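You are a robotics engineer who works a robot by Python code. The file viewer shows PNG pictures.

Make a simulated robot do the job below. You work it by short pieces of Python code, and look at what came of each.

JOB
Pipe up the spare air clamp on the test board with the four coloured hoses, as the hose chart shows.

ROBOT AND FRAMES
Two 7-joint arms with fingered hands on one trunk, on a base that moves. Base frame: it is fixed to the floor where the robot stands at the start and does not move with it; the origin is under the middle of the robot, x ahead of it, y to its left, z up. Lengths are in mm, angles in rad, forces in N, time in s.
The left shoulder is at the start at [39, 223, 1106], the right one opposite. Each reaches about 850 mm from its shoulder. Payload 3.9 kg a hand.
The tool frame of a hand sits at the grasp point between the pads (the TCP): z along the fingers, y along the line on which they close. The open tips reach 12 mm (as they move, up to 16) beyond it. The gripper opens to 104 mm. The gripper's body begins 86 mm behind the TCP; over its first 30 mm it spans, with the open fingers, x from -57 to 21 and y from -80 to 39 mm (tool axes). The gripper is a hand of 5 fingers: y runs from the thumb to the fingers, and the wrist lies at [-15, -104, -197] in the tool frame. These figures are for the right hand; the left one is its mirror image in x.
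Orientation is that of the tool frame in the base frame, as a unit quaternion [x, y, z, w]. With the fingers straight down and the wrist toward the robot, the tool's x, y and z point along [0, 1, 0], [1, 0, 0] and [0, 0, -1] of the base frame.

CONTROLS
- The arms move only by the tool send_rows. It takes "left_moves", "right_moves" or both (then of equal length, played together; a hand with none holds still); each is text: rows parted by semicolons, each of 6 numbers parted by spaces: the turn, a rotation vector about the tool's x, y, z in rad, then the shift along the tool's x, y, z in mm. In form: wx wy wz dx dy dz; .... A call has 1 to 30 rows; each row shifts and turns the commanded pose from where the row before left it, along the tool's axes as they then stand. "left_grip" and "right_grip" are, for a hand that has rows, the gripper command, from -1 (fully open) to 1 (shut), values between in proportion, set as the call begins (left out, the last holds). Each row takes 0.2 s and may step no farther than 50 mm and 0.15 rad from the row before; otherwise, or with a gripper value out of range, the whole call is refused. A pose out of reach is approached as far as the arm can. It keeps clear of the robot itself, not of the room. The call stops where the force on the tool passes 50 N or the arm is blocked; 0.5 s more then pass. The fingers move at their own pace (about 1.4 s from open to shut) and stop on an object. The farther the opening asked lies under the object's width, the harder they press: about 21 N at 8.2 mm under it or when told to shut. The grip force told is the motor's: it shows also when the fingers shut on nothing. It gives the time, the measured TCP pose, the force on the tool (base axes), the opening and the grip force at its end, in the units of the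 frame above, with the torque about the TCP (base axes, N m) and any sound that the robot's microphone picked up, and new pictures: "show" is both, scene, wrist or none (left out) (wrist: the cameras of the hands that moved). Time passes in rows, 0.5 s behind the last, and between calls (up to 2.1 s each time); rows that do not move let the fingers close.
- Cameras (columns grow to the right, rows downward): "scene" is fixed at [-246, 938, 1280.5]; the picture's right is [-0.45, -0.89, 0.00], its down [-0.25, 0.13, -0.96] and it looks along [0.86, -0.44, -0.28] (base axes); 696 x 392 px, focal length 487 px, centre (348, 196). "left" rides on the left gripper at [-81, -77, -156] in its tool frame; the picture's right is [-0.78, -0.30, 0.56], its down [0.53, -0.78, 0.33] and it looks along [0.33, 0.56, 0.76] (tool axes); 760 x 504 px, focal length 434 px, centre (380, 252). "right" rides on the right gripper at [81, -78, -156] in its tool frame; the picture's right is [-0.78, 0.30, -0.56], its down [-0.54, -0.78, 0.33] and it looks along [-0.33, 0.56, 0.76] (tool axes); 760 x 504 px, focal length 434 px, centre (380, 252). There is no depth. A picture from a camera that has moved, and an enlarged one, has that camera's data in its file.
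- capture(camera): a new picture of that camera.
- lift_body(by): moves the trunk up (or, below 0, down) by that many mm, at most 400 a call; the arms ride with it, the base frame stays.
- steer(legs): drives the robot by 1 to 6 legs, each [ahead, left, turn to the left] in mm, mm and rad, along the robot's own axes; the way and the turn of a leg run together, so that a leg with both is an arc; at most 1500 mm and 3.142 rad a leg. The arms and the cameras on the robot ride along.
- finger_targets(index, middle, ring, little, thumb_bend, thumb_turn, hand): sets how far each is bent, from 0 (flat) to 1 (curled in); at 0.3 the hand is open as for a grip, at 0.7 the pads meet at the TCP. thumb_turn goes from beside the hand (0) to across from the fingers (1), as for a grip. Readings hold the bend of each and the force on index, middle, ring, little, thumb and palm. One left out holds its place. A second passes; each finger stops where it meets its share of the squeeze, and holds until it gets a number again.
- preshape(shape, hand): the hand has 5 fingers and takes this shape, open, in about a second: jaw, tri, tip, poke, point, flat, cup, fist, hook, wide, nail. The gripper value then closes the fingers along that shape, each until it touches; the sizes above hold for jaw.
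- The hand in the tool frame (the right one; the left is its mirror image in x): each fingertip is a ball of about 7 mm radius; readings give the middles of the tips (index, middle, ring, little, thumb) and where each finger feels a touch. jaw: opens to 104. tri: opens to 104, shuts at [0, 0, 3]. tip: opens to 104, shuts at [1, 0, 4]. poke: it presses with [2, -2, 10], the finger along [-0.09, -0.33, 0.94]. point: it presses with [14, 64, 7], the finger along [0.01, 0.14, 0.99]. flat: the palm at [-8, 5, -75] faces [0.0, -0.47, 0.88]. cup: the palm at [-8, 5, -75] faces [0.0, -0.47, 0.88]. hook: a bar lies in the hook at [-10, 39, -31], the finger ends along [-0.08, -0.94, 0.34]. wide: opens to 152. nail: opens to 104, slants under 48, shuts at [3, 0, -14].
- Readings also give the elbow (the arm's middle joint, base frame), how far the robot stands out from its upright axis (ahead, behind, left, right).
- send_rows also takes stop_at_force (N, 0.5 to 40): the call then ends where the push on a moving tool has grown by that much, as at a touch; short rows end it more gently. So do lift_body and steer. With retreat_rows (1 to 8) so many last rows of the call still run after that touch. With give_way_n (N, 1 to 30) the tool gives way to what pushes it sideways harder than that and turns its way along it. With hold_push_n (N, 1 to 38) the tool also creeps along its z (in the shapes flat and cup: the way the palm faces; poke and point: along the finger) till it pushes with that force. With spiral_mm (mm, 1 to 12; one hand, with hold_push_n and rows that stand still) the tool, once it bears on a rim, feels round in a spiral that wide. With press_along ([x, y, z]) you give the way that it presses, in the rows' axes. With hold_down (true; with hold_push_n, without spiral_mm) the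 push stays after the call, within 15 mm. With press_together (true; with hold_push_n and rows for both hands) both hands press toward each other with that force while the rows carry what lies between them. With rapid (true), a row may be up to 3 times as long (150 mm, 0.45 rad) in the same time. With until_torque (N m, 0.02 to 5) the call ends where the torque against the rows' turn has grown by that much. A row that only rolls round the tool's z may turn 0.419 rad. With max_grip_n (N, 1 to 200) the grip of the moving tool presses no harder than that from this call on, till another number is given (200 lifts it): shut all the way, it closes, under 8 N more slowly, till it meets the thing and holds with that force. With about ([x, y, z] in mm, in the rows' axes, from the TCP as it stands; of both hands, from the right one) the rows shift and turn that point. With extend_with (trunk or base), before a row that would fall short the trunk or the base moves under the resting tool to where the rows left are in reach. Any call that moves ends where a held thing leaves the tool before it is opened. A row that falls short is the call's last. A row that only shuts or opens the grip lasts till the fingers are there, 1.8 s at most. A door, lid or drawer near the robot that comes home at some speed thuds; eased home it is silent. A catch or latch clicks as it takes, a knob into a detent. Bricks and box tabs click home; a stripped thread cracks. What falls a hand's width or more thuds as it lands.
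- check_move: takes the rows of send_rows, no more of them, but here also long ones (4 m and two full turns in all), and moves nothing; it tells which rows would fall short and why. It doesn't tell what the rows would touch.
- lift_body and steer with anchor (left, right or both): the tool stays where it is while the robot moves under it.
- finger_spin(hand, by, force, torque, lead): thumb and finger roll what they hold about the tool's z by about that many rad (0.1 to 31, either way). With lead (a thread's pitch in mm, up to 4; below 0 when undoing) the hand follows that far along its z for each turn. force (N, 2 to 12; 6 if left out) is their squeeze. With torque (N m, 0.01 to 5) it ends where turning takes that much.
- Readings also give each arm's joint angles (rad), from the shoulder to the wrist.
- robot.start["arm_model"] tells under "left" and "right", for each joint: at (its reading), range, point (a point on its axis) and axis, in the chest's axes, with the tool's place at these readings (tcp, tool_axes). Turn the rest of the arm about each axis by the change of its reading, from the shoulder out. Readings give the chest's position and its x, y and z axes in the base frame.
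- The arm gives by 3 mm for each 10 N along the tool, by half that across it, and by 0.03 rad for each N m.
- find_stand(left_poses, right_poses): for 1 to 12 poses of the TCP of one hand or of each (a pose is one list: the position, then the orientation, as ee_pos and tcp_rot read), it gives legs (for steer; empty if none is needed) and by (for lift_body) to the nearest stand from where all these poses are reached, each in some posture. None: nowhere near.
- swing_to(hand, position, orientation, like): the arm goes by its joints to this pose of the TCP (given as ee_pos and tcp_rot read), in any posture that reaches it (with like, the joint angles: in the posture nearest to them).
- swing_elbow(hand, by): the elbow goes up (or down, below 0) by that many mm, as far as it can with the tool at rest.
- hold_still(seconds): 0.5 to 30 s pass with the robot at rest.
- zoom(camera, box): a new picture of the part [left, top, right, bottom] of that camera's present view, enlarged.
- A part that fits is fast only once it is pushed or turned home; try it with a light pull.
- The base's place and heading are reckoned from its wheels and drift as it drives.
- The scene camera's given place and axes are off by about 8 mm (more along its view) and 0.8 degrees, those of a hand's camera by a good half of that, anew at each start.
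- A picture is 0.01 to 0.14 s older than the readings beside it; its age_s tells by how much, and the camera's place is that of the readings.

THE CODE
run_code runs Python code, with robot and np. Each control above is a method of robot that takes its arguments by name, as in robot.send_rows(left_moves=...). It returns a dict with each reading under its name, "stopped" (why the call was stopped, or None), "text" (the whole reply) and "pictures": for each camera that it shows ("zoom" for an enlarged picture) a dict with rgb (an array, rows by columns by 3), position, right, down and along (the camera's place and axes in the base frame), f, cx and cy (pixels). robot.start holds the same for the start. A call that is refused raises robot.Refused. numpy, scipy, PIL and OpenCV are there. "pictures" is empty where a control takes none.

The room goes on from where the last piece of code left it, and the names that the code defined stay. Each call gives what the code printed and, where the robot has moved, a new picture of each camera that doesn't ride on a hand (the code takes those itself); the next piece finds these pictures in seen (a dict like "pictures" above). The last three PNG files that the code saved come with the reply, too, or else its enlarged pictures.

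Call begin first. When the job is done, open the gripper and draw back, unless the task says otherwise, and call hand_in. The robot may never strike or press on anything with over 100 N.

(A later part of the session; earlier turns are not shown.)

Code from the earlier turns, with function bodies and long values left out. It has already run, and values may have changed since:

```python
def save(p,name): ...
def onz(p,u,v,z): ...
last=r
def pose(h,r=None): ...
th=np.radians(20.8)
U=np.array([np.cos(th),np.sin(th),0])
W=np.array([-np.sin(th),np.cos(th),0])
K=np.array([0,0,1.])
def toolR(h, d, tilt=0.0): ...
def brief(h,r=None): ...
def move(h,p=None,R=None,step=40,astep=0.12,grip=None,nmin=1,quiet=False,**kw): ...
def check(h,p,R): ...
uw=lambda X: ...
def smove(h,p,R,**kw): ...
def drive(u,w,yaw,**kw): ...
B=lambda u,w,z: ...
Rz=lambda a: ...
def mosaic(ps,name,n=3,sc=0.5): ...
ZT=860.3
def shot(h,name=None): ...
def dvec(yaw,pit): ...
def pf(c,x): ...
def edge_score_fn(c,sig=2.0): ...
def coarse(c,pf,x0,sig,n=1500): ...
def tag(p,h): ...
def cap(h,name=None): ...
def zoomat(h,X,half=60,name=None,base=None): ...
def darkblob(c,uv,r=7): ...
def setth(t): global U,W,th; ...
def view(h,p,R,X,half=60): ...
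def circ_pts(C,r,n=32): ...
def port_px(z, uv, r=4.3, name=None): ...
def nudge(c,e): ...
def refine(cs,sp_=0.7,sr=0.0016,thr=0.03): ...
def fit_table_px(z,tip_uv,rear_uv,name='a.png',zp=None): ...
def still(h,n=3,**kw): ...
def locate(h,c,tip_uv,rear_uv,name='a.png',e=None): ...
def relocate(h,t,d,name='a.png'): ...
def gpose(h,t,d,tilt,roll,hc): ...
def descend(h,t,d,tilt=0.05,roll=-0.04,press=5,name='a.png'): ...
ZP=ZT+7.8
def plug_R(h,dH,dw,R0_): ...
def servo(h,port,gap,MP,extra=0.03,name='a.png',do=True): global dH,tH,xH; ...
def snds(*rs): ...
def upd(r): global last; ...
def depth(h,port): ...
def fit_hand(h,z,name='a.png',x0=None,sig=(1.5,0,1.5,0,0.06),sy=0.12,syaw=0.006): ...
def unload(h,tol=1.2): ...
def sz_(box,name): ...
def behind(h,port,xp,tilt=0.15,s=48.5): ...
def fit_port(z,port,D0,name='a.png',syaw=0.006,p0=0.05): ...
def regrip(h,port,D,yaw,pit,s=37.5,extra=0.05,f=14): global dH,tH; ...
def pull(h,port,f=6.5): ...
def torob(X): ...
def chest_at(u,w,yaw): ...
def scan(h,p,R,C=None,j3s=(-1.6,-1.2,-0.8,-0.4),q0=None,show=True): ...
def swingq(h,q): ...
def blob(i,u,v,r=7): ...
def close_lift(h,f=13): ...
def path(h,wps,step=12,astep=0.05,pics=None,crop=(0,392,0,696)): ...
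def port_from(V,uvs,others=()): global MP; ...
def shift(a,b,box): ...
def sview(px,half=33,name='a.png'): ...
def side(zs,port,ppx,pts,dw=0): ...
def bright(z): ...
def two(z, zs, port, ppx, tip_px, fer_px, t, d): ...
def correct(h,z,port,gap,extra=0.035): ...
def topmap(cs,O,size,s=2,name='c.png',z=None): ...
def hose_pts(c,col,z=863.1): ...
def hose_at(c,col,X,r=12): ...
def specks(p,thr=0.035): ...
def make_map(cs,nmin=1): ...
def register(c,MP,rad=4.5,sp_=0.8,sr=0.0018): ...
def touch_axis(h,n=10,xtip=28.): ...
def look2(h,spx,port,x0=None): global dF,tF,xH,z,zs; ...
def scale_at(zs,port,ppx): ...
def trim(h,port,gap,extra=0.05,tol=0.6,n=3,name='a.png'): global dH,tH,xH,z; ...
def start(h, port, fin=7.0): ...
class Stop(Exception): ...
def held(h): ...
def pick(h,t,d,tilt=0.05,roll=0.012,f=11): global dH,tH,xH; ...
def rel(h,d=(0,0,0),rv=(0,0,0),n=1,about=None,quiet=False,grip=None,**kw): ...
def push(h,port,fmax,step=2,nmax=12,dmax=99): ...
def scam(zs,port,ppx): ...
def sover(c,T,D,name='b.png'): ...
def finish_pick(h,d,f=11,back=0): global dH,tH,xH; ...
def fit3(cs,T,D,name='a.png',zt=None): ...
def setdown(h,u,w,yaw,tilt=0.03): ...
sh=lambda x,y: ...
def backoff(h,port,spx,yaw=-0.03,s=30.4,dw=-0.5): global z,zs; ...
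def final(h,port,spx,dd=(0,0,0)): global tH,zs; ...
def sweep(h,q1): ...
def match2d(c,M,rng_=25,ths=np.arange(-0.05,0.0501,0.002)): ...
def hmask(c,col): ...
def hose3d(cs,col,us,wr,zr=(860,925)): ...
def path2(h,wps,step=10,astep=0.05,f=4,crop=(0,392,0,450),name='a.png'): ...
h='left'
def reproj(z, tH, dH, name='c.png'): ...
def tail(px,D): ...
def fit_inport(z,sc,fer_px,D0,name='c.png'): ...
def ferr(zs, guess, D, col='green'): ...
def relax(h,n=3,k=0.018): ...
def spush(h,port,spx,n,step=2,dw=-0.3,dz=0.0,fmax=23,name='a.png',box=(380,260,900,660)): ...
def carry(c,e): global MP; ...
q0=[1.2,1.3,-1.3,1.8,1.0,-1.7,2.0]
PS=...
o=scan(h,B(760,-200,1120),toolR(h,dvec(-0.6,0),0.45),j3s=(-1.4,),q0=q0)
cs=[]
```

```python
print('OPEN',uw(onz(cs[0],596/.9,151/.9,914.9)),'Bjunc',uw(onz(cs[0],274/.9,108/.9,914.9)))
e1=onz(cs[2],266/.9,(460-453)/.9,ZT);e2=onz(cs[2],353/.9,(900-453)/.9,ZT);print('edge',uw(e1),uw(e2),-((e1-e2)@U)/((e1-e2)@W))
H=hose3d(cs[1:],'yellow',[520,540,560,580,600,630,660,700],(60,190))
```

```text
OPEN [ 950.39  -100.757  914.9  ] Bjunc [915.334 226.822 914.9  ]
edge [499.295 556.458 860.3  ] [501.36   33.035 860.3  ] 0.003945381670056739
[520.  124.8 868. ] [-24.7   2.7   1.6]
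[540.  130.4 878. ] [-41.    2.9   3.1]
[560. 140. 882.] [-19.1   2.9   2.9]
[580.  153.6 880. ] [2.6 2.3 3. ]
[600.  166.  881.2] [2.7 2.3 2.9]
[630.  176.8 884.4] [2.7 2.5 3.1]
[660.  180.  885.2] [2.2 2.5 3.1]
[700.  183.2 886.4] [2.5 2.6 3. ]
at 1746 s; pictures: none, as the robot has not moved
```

```python
setth(th+0.003)
Xr=H[2]*0.75+H[1]*0.25;print(uw(Xr))
R0=toolR(h,dvec(0.48,0),0.1);tipc=np.array([-2.5,0,-13.7])
smove(h,Xr+K*40-R0@tipc,R0,step=12,astep=0.06,quiet=True);r=upd(robot.lift_body(by=70,anchor='left'));brief(h)
move(h,Xr-K*5-R0@tipc,R0,step=6,quiet=True,stop_at_force=3)
rel(h,-K*7,n=7,stop_at_force=2);still(h,2)
c=shot(h);save(zoomat(h,pose(h)[0]+K*20,90,None,c),'a.png')
```

```text
[555.41  135.934 881.   ]
left t 1751.4 pos [474.6, 317.8, 906.3] F [0.1, -0.3, -0.2] w 23.4 g 0.1 ff [0.0, 0.0, 0.0, 0.1, 0.0, 0.1] q [1.412, 1.916, -1.983, 1.855, 0.97, -1.491, 2.595] stop: None
left t 1755.6 pos [554.1 136.5 856.7] F [0.5 0.3 0.6] w 23.4 ff [0.0, 0.0, 0.0, 0.0, 0.0] 
left t 1756.2 pos [554.  136.4 856.7] Fm [0.2 0.4 0.3] w 23.4 ff [0.0, 0.1, 0.0, 0.1, 0.1] None
at 1757 s; pictures: scene, a.png
```

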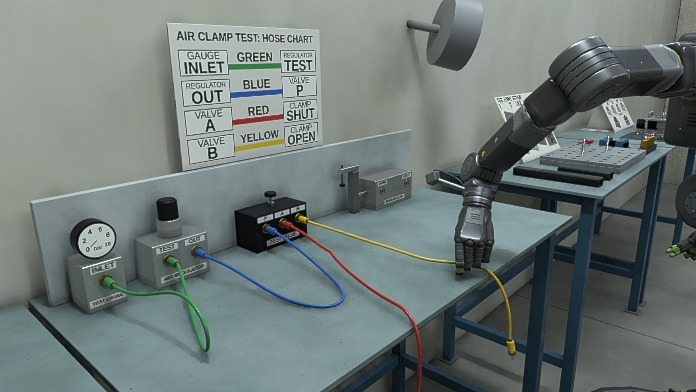

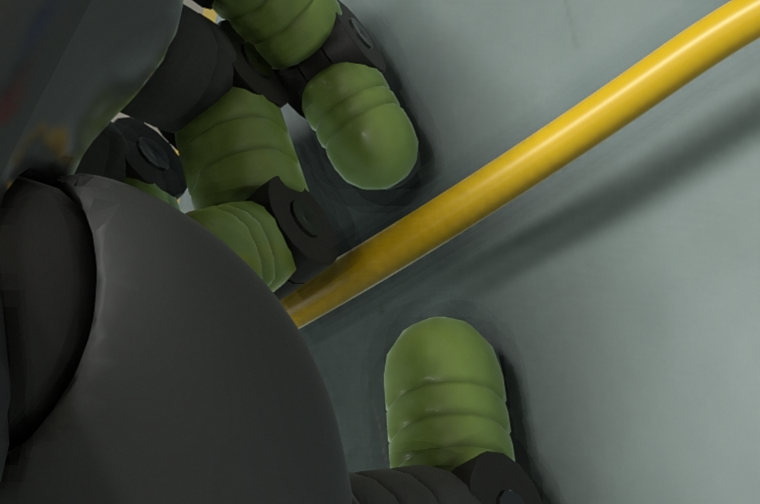

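```python
rel(h,-K*3,n=5,stop_at_force=2);still(h,2)
still(h,8,grip=1,max_grip_n=7);print(last['left_fingertips'])
z1=zoomat(h,pose(h)[0]+K*20,90)
rel(h,K*30+U*8,n=6,stop_at_force=4);upd(robot.hold_still(seconds=0.5));brief(h)
z2=zoomat(h,pose(h)[0]+K*20,90);mosaic([z1,z2],'a.png',n=2,sc=1)
```

```text
NEW stopped in row 5 (left hand) the force on the tool changed by as much as was asked; the commanded pose now lies on the row's line, as far along as the tool got
left t 1760.9 pos [552.6 135.  853.6] F [0.6 0.4 0.7] w 23.4 ff [0.4, 0.0, 0.0, 0.0, 0.0] stopped in row 5 (left hand): the force on the tool changed by as much as was asked; the commanded pose now lies on the row's line, as far along as the tool got
left t 1761.5 pos [552.8 135.  853.6] Fm [-0.  -0.5  0.8] w 23.4 ff [0.4, 0.0, 0.0, 0.0, 0.1] [[-3.4, 17.4, -7.5], None, None, None, None] 
left t 1764.0 pos [552.8 135.  853.4] Fm [-0.1 -0.   1. ] w 0.1 ff [0.0, 0.0, 0.0, 0.0, 0.0] None 
[[-4.7, 3.6, -13.7], [7.8, -3.0, -54.6], [23.6, -6.9, -62.9], [36.0, -7.3, -68.3], [-3.1, -11.3, -15.2]]
left t 1766.2 pos [559.7 136.1 882.4] F [-1.1  0.2  1. ] w 0.1 ff [0.0, 0.0, 0.0, 0.0, 0.1] 
left t 1766.8 pos [479.5, 319.9, 882.3] F [-0.4, -0.4, -0.6] w 0.1 g 6.7 ff [0.1, 0.1, 0.0, 0.0, 0.0, 0.0] q [1.377, 1.85, -2.026, 1.799, 0.983, -1.421, 2.642] stop: None
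at 1767 s; pictures: scene, a.png
```

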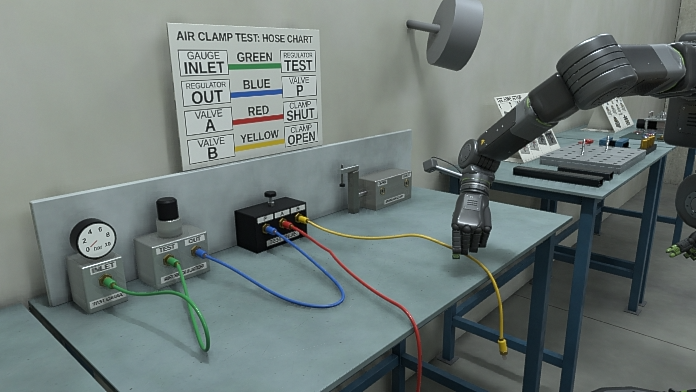

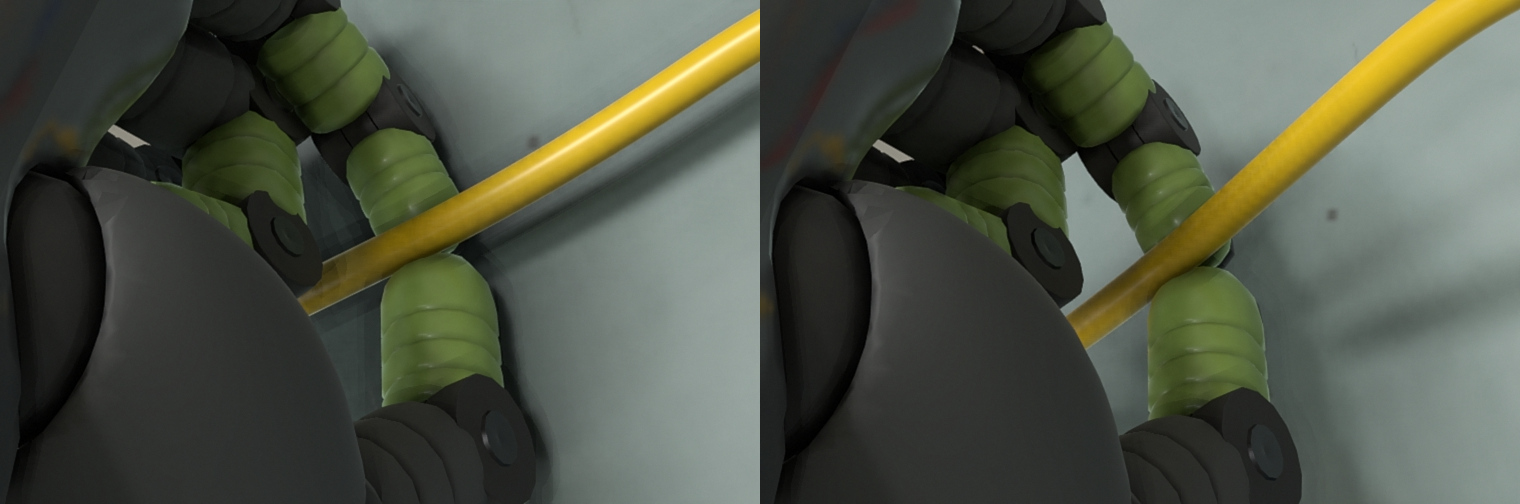

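```python
path2(h,[(580,125,935,0.48,0.1),(630,65,1005,0.5,0.2),(715,0,1060,0.55,0.3),(775,-50,1040,0.55,0.3)],step=9,f=0,crop=(50,392,230,696))
c=shot(h,'b.png')
```

```text
(580, 125, 935) [-0.  -0.3 -1.2]
(630, 65, 1005) [ 0.9 -1.2  0.1]
(715, 0, 1060) [ 0.  -1.1 -0.5]
(775, -50, 1040) [ 0.9 -0.2  0.1]
left t 1781.2 pos [744.1, 218.4, 1040.1] F [0.9, 0.1, 0.1] w 0.1 g 6.8 ff [0.0, 0.1, 0.0, 0.0, 0.0, 0.0] q [-0.848, 2.161, 0.365, 1.541, 1.546, -1.588, 2.95] stop: None
at 1782 s; pictures: scene, a.png, b.png
```

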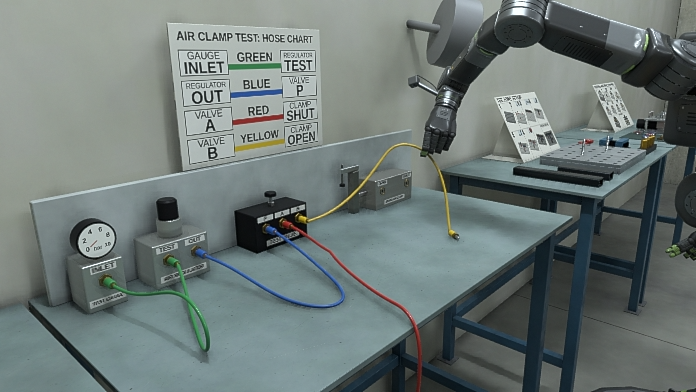

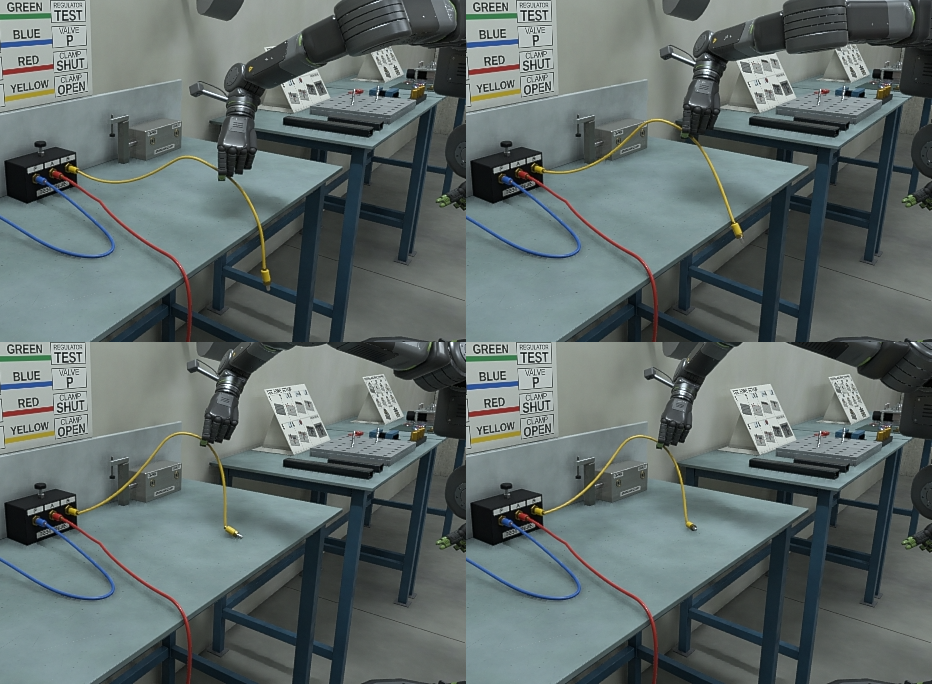

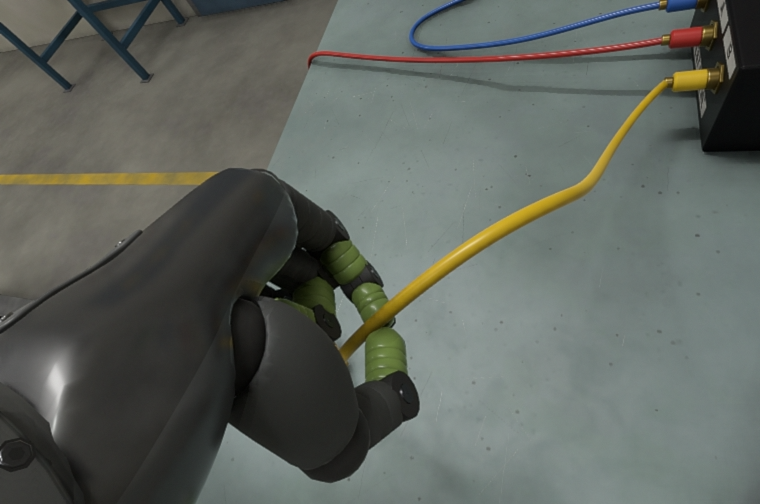

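```python
path2(h,[(785,-90,990,0.5,0.2),(790,-110,930,0.45,0.1),(790,-115,885,0.45,0.05)],step=8,f=0,crop=(50,392,230,696))
c=shot(h,'b.png')
```

```text
(785, -90, 990) [ 0.2  1.  -1.2]
(790, -110, 930) [0.  0.4 0.7]
NOT MOVED left hand would fall short: row 1 (row 1: joint 1, 2 at its end (1 is at the shoulder); short by 45.0 mm and 0.052 rad; another posture of the arm reaches the last pose; with extend_with the robot looks for a place from which the rows are in reach)
left fingertips at the last pose, as now bent (base frame): [[780.0, 168.0, 898.0], [775.0, 154.0, 942.0], [764.0, 140.0, 949.0], [756.0, 131.0, 953.0], [790.0, 157.0, 899.0]]
left t 1789.3 pos [780.2, 168.0, 930.8] F [-0.1, 0.4, 0.7] w 0.1 g 6.9 ff [0.0, 0.0, 0.0, 0.1, 0.0, 0.1] q [-1.164, 2.55, 0.127, 1.292, 2.042, -1.19, 2.712] stop: None
at 1790 s; pictures: scene, a.png, b.png
```

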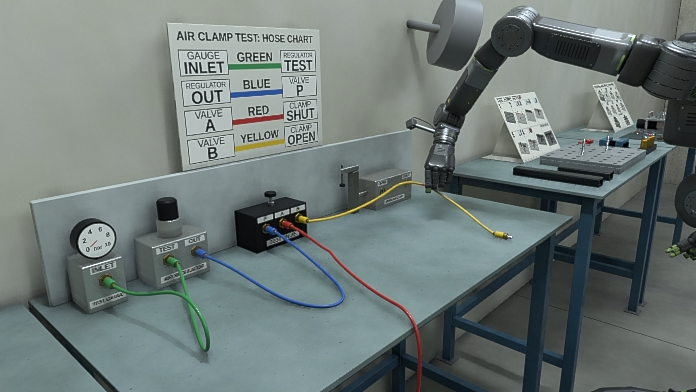

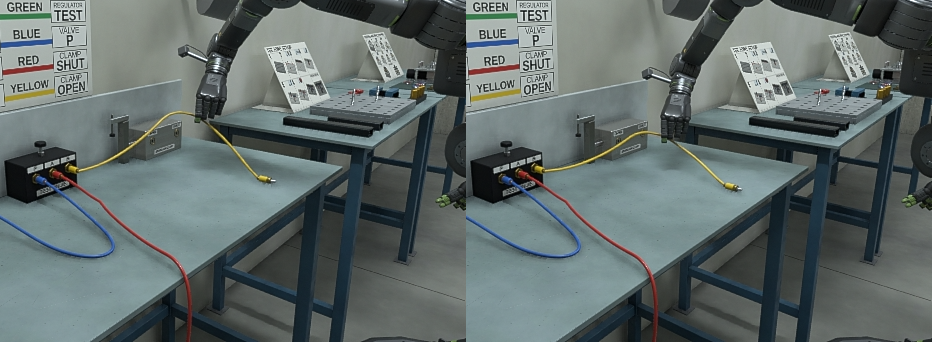

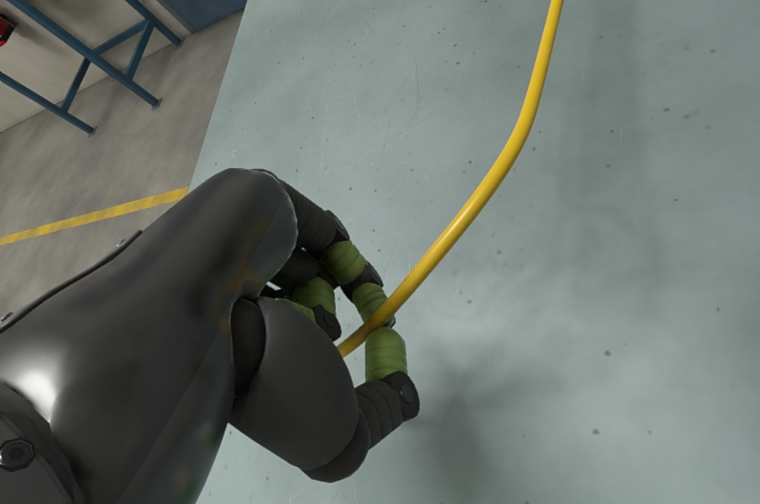

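```python
r=upd(robot.lift_body(by=-62,stop_at_force=4));brief(h);print(uw(pose(h)[0]))
still(h,6,grip=0.45)
r=upd(robot.lift_body(by=62));brief(h)
c=shot(h,'b.png')
```

```text
left t 1796.8 pos [779.5, 167.1, 868.9] F [-0.5, 1.3, 0.9] w 0.1 g 7.2 ff [0.0, 0.1, 0.1, 0.0, 0.0, 0.1] q [-1.143, 2.449, 0.258, 1.325, 1.894, -1.274, 2.768] stop: None
[ 789.56  -110.168  868.9  ]
left t 1798.9 pos [ 789.5 -110.3  868.8] Fm [ 0.2  0.2 -0. ] w 29.9 ff [0.0, 0.0, 0.1, 0.1, 0.0] None 
left t 1800.4 pos [780.3, 167.8, 929.9] F [-1.1, 0.1, 0.4] w 30.2 g 0.0 ff [0.1, 0.0, 0.0, 0.0, 0.0, 0.0] q [-1.159, 2.557, 0.113, 1.293, 2.056, -1.182, 2.705] stop: None
at 1801 s; pictures: scene, b.png
```

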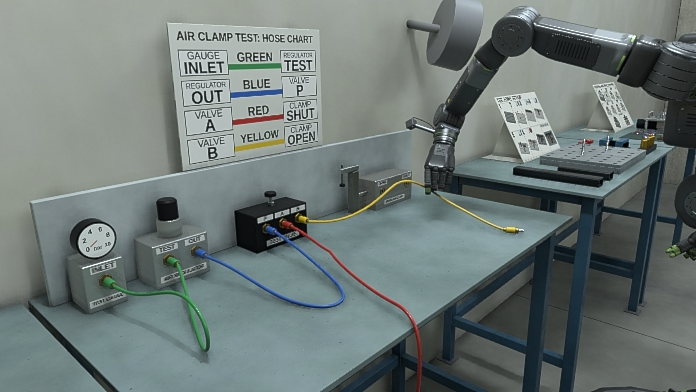

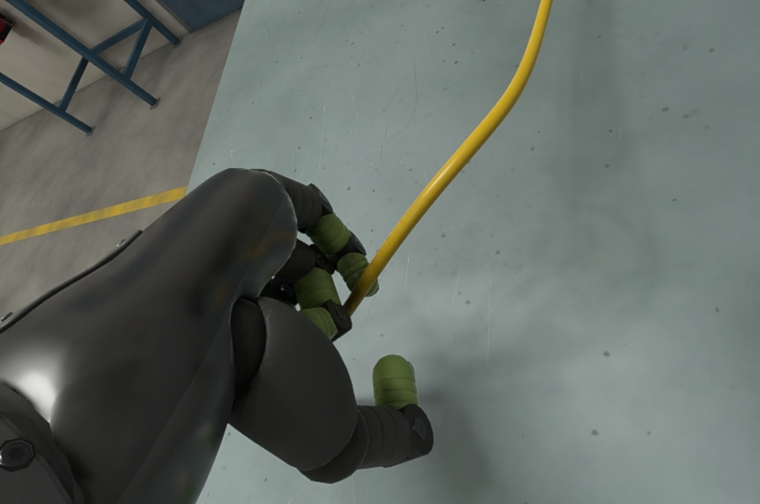

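```python
r=upd(robot.lift_body(by=-55,stop_at_force=4));print(uw(pose(h)[0]))
still(h,8,grip=-0.3);print(last['left_fingertips'])
c1=shot(h)
r=upd(robot.lift_body(by=40));c2=shot(h);mosaic([c1,c2],'a.png',n=2,sc=0.9)
```

```text
[ 789.656 -109.032  875.8  ]
left t 1807.6 pos [ 789.8 -109.3  875.6] Fm [-0.2  0.  -0.3] w 66.9 ff [0.0, 0.0, 0.1, 0.0, 0.0] None 
[[-0.6, 41.4, 1.5], [8.3, -4.1, -46.8], [24.8, -7.2, -55.0], [35.7, -8.2, -61.9], [1.9, -42.3, -0.1]]
at 1809 s; pictures: scene, a.png
```

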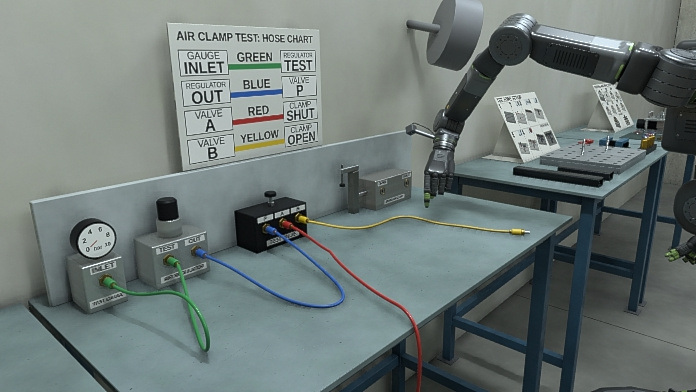

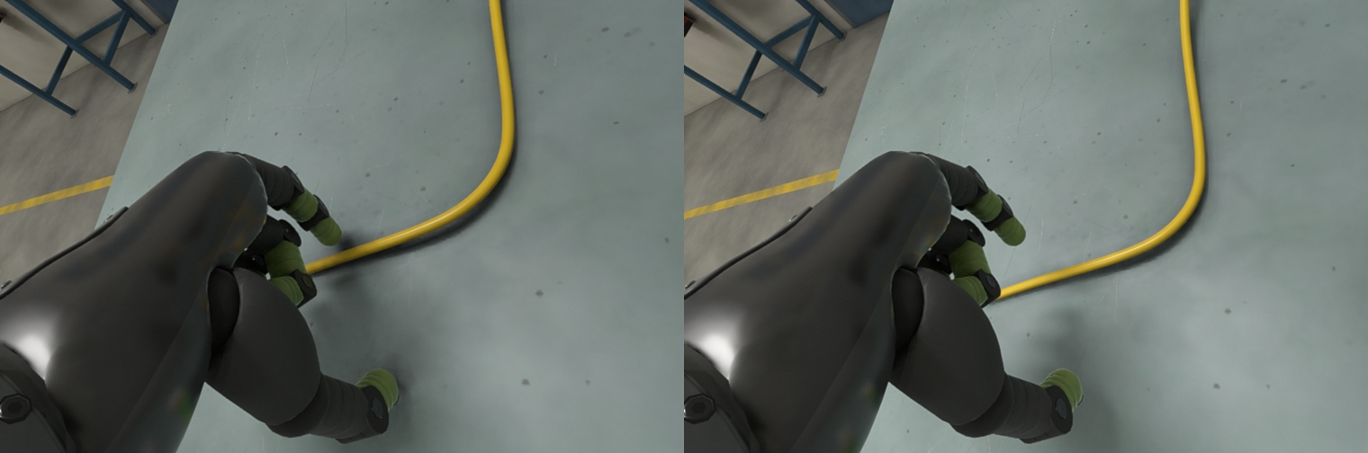

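```python
r=smove(h,B(760,-110,1050),toolR(h,dvec(0.0,0),0.3),step=15,astep=0.06);upd(robot.preshape(shape='tri',hand=h))
r=upd(robot.lift_body(by=1177-last['chest position'][2],anchor='left'));brief(h)
o=scan(h,B(770,-200,1110),toolR(h,dvec(-0.6,0),0.45),j3s=(-1.4,),q0=q0);sweep(h,o[0][0])
```

```text
left t 1811.7 pos [750.0, 159.0, 1050.5] F [0.4, -0.4, 0.4] w 66.9 g 0.0 ff [0.1, 0.2, 0.0, 0.1, 0.0, 0.0] q [-0.529, 2.288, 0.07, 1.922, 1.414, -1.295, 2.786] stop: None
left t 1814.4 pos [749.1, 159.1, 1052.2] F [0.5, 0.4, 0.6] w 103.0 g 0.2 ff [0.0, 0.0, 0.0, 0.0, 0.0, 0.1] q [-0.286, 2.304, 0.042, 1.937, 1.511, -1.393, 2.648] stop: None
0 [ 1.79  1.38 -1.4   2.11  1.   -1.8   2.07] margin 0.21 elbow [ 496.   27. 1193.]
   [ 757. -109. 1052.] elbow [ 475.  -46. 1377.] wrist [ 684. -214. 1237.]
   [ 734.  -42. 1070.] elbow [ 420.   13. 1351.] wrist [ 662. -143. 1257.]
   [ 716.  -17. 1056.] elbow [ 389.   54. 1300.] wrist [ 643. -103. 1250.]
   [ 716.  -35. 1035.] elbow [ 388.   74. 1242.] wrist [ 637.  -99. 1234.]
   [ 732.  -83. 1030.] elbow [ 413.   72. 1196.] wrist [ 640. -127. 1230.]
   [ 754. -144. 1055.] elbow [ 455.   54. 1178.] wrist [ 641. -175. 1246.]
   [ 770. -200. 1110.] elbow [ 496.   27. 1193.] wrist [ 629. -230. 1281.]
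at 1814 s; pictures: scene
```

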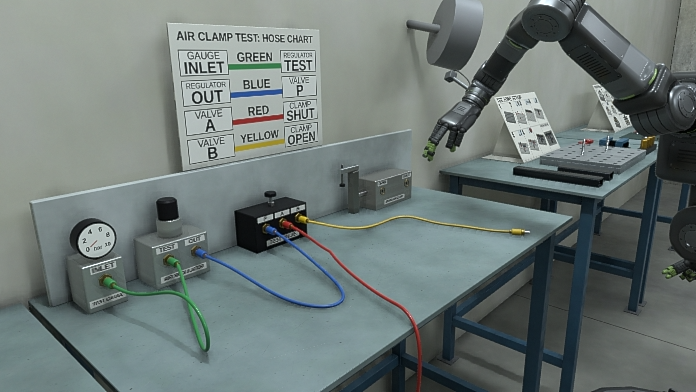

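```python
import inspect
h='left'
swingq(h,o[0][0]);still(h,4,grip=0.5)
c=shot(h)
from PIL import Image
Image.fromarray(c['rgb']).save('a.png')
```

```text
left t 1819.1 pos [790.7, 77.8, 1111.2] F [-0.3, 0.2, 0.1] w 103.0 g 0.1 ff [0.0, 0.0, 0.0, 0.1, 0.0, 0.0] q [1.677, 1.374, -1.272, 2.117, 0.979, -1.824, 2.063] stop: None
[ 769. -198. 1111.]
left t 1822.1 pos [ 770.7 -199.2 1110.9] Fm [ 0.1 -0.1  0. ] w 23.5 ff [0.0, 0.0, 0.1, 0.1, 0.0] None 
at 1822 s; pictures: scene, a.png
```

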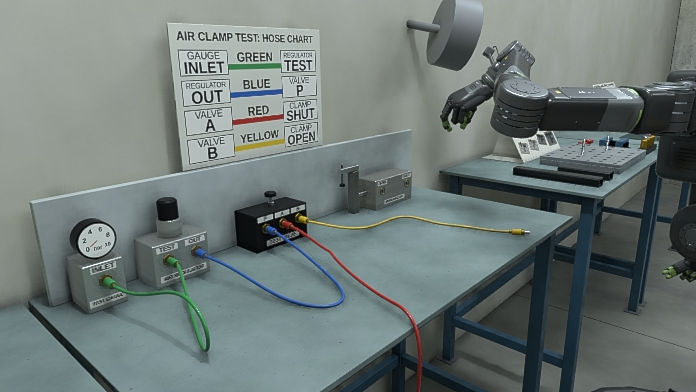

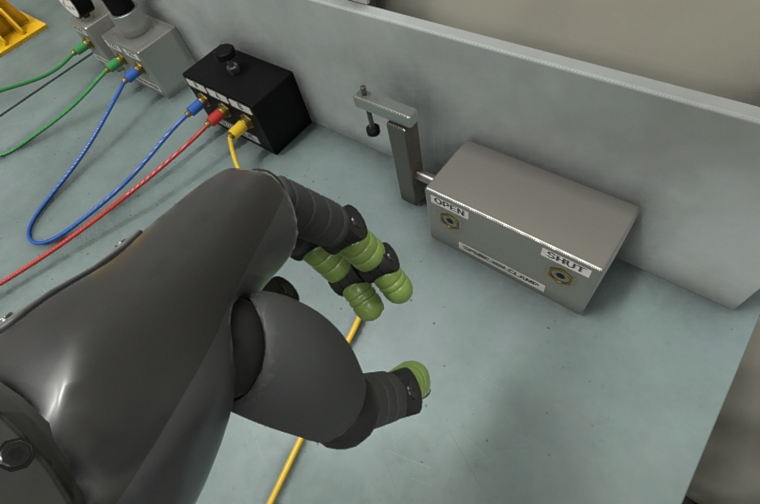

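```python
cs=shot('scene')
print(uw(onz(cs,529,232,ZP)),uw(onz(cs,512,232,ZP)))
z=zoomat('scene',onz(cs,520,232,ZP),25,'a.png',cs)
```

```text
[ 527.216 -151.411  868.1  ] [ 557.536 -123.202  868.1  ]
at 1822 s; pictures: a.png
```

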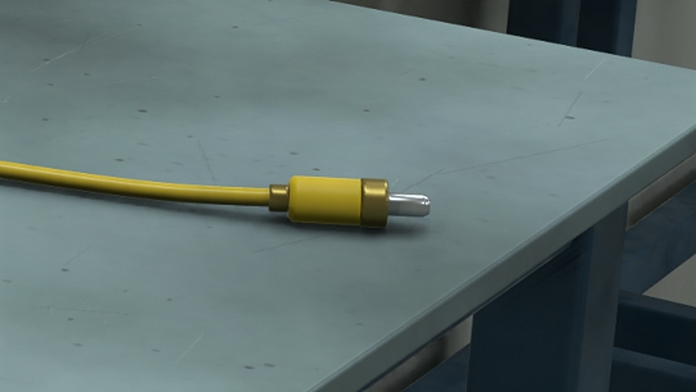

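```python
for yaw in (-1.5,-2.0,-2.3,-2.5):
  for z_ in (980,870):
    print(yaw,z_,check(h,B(570,-170,z_),toolR(h,dvec(yaw,0),0.05))[:200])
print(last['left_joint angles'], uw(np.array(last['left_elbow'])) if 'left_elbow' in last else [k for k in last])
```

```text
-1.5 980 left hand would fall short: row 4, 5 (row 4: joint 4 at its end (1 is at the shoulder); short by 48.0 mm and 0.192 rad; the last pose is in reach with the trunk moved by -200.0 mm; with extend_with th
-1.5 870 left hand would fall short: row 4, 5, 6 (row 4: joint 4 at its end (1 is at the shoulder); short by 27.0 mm and 0.087 rad; the last pose is in reach with the trunk moved by 50.0 mm; with extend_with t
-2.0 980 left hand would fall short: row 7, 8 (row 7: joint 4 at its end (1 is at the shoulder); short by 17.0 mm and 0.087 rad; the last pose is in reach with the trunk moved by 50.0 mm; with extend_with the 
-2.0 870 every row is in reach
left fingertips at the last pose, as now bent (base frame): [[613.0, 23.0, 866.0], [614.0, 41.0, 865.0], [589.0, 62.0, 923.0], [589.0, 73.0, 928.0], [573.0, 35.0, 866.0]]
-2.3 980 every row is in reach
left fingertips at the last pose, as now bent (base frame): [[609.0, 18.0, 976.0], [615.0, 35.0, 975.0], [597.0, 62.0, 1033.0], [600.0, 73.0, 1038.0], [574.0, 41.0, 976.0]]
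-2.3 870 every row is in reach
left fingertips at the last pose, as now bent (base frame): [[609.0, 18.0, 866.0], [616.0, 34.0, 865.0], [597.0, 62.0, 923.0], [601.0, 73.0, 928.0], [574.0, 41.0, 866.0]]
-2.5 980 every row is in reach
left fingertips at the last pose, as now bent (base frame): [[605.0, 15.0, 976.0], [615.0, 30.0, 975.0], [603.0, 61.0, 1033.0], [608.0, 71.0, 1038.0], [576.0, 45.0, 976.0]]
-2.5 870 every row is in reach
left fingertips at the last pose, as now bent (base frame): [[605.0, 15.0, 866.0], [615.0, 30.0, 865.0], [603.0, 61.0, 923.0], [608.0, 71.0, 928.0], [576.0, 45.0, 866.0]]
[1.672, 1.37, -1.278, 2.115, 0.976, -1.819, 2.068] [ 503.981   28.184 1186.5  ]
at 1822 s; pictures: scene
```

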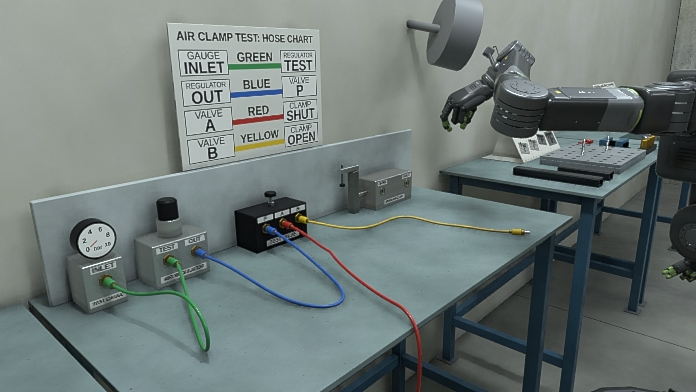

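```python
R=toolR(h,dvec(-2.3,0),0.05)
r=smove(h,B(570,-170,980),R,step=20,astep=0.08,quiet=True);brief(h)
upd(robot.hold_still(seconds=0.8));c=shot(h);Image.fromarray(c['rgb']).save('a.png');print(last['left_joint angles'])
```

```text
left t 1827.0 pos [593.2, 33.3, 977.7] F [0.0, 0.4, 0.3] w 23.5 g 0.1 ff [0.0, 0.1, 0.1, 0.0, 0.1, 0.1] q [1.588, 2.152, -1.536, 2.44, 1.672, -0.925, -0.051] stop: None
[1.588, 2.152, -1.538, 2.436, 1.677, -0.927, -0.058]
at 1828 s; pictures: scene, a.png
```

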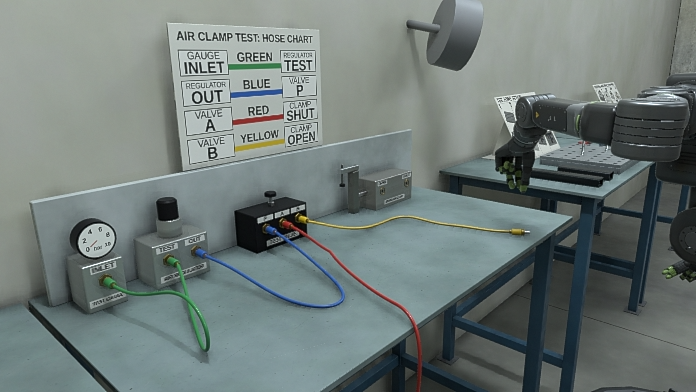

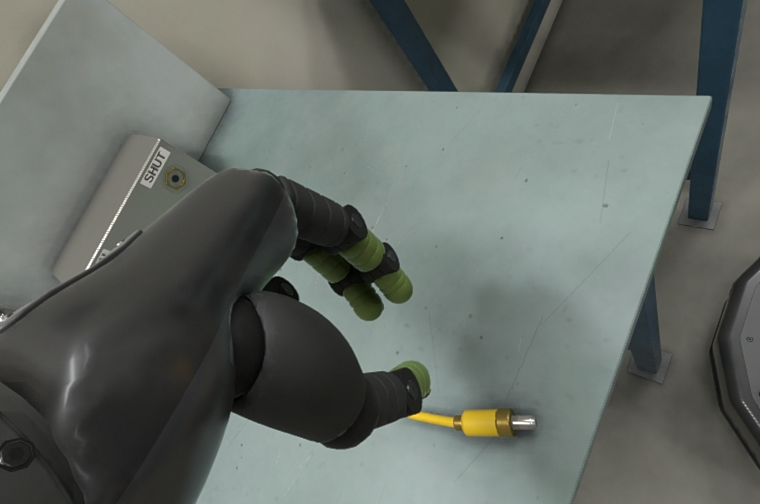

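```python
t,d=locate(h,c,(537,423),(463,423))
print(uw(t),np.arctan2(d@W,d@U))
yaw=np.arctan2(d@W,d@U)
pg,Rg=gpose(h,t,d,0.05,0.012,8.5)
print(check(h,pg,Rg)[:300])
_=scan(h,pg,Rg,q0=last['left_joint angles'],j3s=(-1.8,-1.5,-1.2,-0.9))
```

```text
plug [ 526.841 -159.967   -2.67     0.032    0.   ] score 0.81 med 0.3
[ 526.841 -159.967  868.1  ] -2.6702818529824155
every row is in reach
left fingertips at the last pose, as now bent (base frame): [[579.0, 32.0, 869.0], [591.0, 45.0, 868.0], [585.0, 77.0, 927.0], [592.0, 85.0, 933.0], [555.0, 66.0, 871.0]]
0 [ 1.35  2.06 -1.8   2.23  1.93 -0.65 -0.85] margin 0.28 elbow [ 293.   92. 1202.]
1 [ 0.86  2.04 -1.5   2.23  2.22 -0.44 -1.07] margin 0.28 elbow [ 329.   80. 1261.]
2 [ 0.36  2.1  -1.2   2.23  2.9  -0.29 -1.68] margin -0.04 elbow [ 377.   51. 1314.]
at 1828 s; pictures: scene, a.png
```

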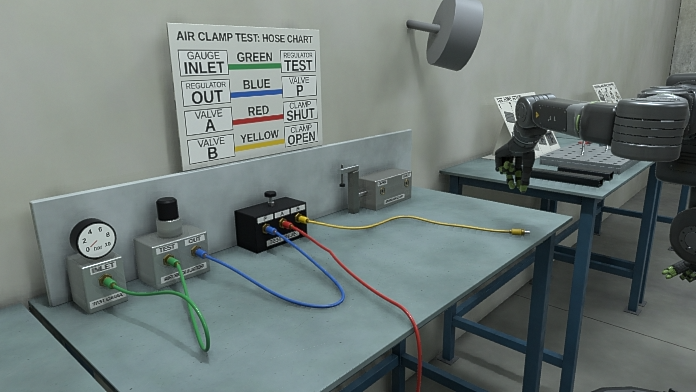

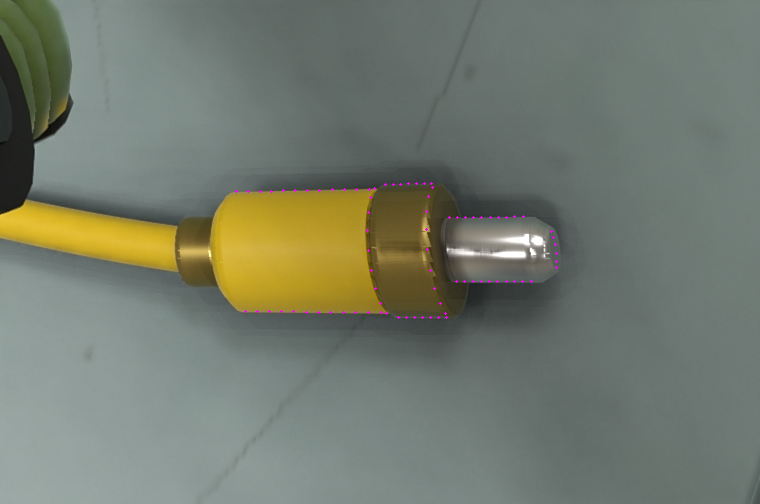

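```python
z=pick(h,t,d);brief(h)
```

```text
plug [ 528.448 -160.308   -2.657    0.088   -0.007] score 0.81 med 0.48
correct [-0.407 -0.194 -4.482] [0.    0.005 0.015]
left t 1832.9 pos [ 553.1 -148.9  873.4] F [-1.2 -1.7  0.7] w 23.5 ff [0.0, 0.0, 0.1, 0.1, 0.0] 
  NEW stopped in row 7 (left hand) the force on the tool changed by as much as was asked; the commanded pose now lies on the row's line, as far along as the tool got
left t 1834.7 pos [ 552.7 -148.1  872.6] F [-0.1  0.4 -0.1] w 23.6 ff [0.0, 0.2, 0.0, 0.0, 0.1] stopped in row 7 (left hand): the force on the tool changed by as much as was asked; the commanded pose now lies on the row's line, as far along as the tool got
None [[-10.1, 20.2, 4.2], [7.7, 19.7, 4.2], [24.8, -7.2, -55.0], [35.7, -7.6, -60.7], [-0.6, -21.3, 2.1]]
left t 1835.6 pos [ 552.8 -148.2  872.4] Fm [-0.2  0.1  0. ] w 23.9 ff [0.0, 1.1, 0.0, 0.1, 0.0] [None, [13.2, 18.3, 12.3], None, None, None] 
  press 1.13 [0.0, 1.3, 0.0, 0.0, 0.1, 0.1]
  press 4.57 [0.0, 4.1, 0.0, 0.0, 0.0, 0.0]
  press 6.71 [0.1, 6.6, 0.0, 0.0, 0.0, 0.1]
left t 1841.1 pos [ 552.1 -147.8  872.7] Fm [ 1.  -0.7  6.4] w 9.1 ff [8.7, 3.3, 0.1, 0.0, 10.6] [[-8.0, 9.5, 6.7], [9.9, 7.5, 4.2], None, None, [-0.8, -9.4, 5.8]] 
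left t 1841.8 pos [ 552.2 -148.2  872.8] Fm [ 1.1 -0.4  6.2] w 8.0 ff [12.4, 5.9, 0.0, 0.1, 11.8] [[-8.0, 9.0, 7.8], [10.0, 7.9, 5.2], None, None, [-0.1, -8.0, 3.9]] 
left t 1843.8 pos [ 552.3 -147.3  878.5] Fm [ 0.1  0.1 -0.1] w 7.7 ff [7.0, 4.4, 0.0, 0.0, 11.4] [[-8.8, 5.9, 3.9], [8.9, 6.5, 3.0], None, None, [-0.3, -8.5, 4.2]] 
[[-8.5, 10.8, 4.5], [8.7, 11.9, 4.1], [25.5, -5.3, -64.8], [37.1, -5.2, -69.6], [-0.1, -13.3, 3.6]]
touch [[-9.3, 6.4, 4.1], [9.0, 7.0, 3.0], [-0.5, -7.7, 4.1]] y -0.59 yaw -0.053 pen -0.28 z 3.8
in hand [ 1.807 -0.233  3.348 -0.058  0.019] score 0.57 med 0.03 tip [-29.135  -2.042   3.929]
in hand [ 1.868 -0.184  3.466 -0.057  0.021] score 0.58 med 0.02 tip [-29.075  -1.958   4.113]
left t 1846.4 pos [569.4, 51.0, 878.5] F [-0.3, 0.5, -1.0] w 7.7 g 10.5 ff [7.2, 4.2, 0.0, 0.0, 11.4, 0.0] q [1.606, 2.094, -1.953, 2.241, 1.798, -0.782, -0.744] stop: None
at 1846 s; pictures: scene, a.png
```

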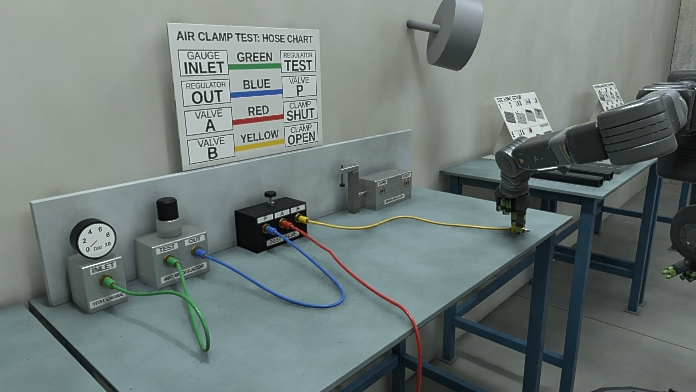

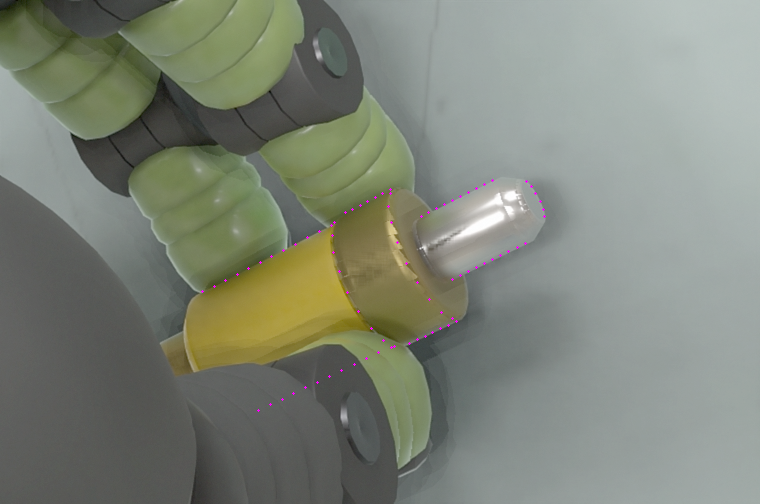

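```python
path2(h,[(580,-190,890,-2.4,0.03),(630,-240,890,-2.1,0.03),(710,-285,890,-1.8,0.03),(800,-300,890,-1.5,0.03)],step=12,astep=0.06,f=4,crop=(100,300,230,630));held(h)
```

```text
(580, -190, 890) [-0.5  0.8 -0.4]
(630, -240, 890) [ 0.4 -0.7  0.5]
(710, -285, 890) [-0.6  0.4  0.4]
(800, -300, 890) [ 0.1 -0.1  1. ]
left t 1861.1 pos [852.3, -7.4, 891.3] F [0.1, -0.1, 1.0] w 6.9 g 11.0 ff [6.3, 5.0, 0.0, 0.1, 11.4, 0.1] q [1.702, 1.114, -1.977, 1.876, 0.829, -1.098, 1.52] stop: None
at 1861 s; pictures: scene, a.png
```

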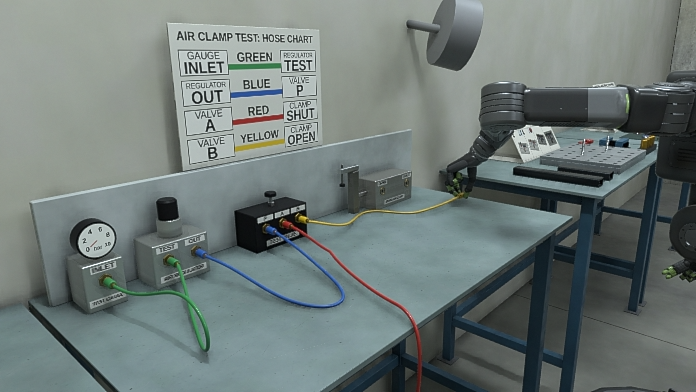

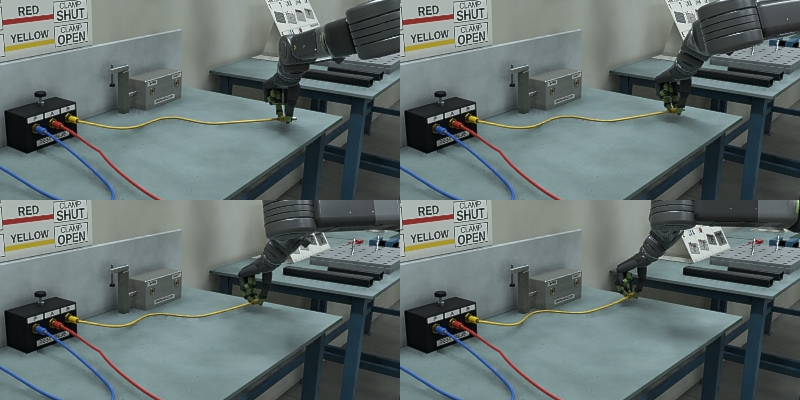

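```python
path2(h,[(845,-290,890,-1.25,0.03),(850,-240,888,-1.0,0.03),(840,-190,886,-0.8,0.03),(815,-140,886,-0.6,0.03)],step=12,astep=0.06,f=4,crop=(100,300,230,630));held(h)
```

```text
(845, -290, 890) [-0.6 -1.  -0.9]
(850, -240, 888) [ 0.5 -1.  -0.3]
(840, -190, 886) [-0.5 -0.1 -0.6]
(815, -140, 886) [-0.1 -1.  -1. ]
left t 1871.4 pos [815.3, 148.1, 886.1] F [0.3, -1.0, -1.0] w 8.3 g 11.2 ff [6.7, 4.3, 0.0, 0.1, 11.2, 0.1] q [1.669, 1.21, -1.946, 1.688, 0.923, -1.456, 1.993] stop: None
at 1871 s; pictures: scene, a.png
```

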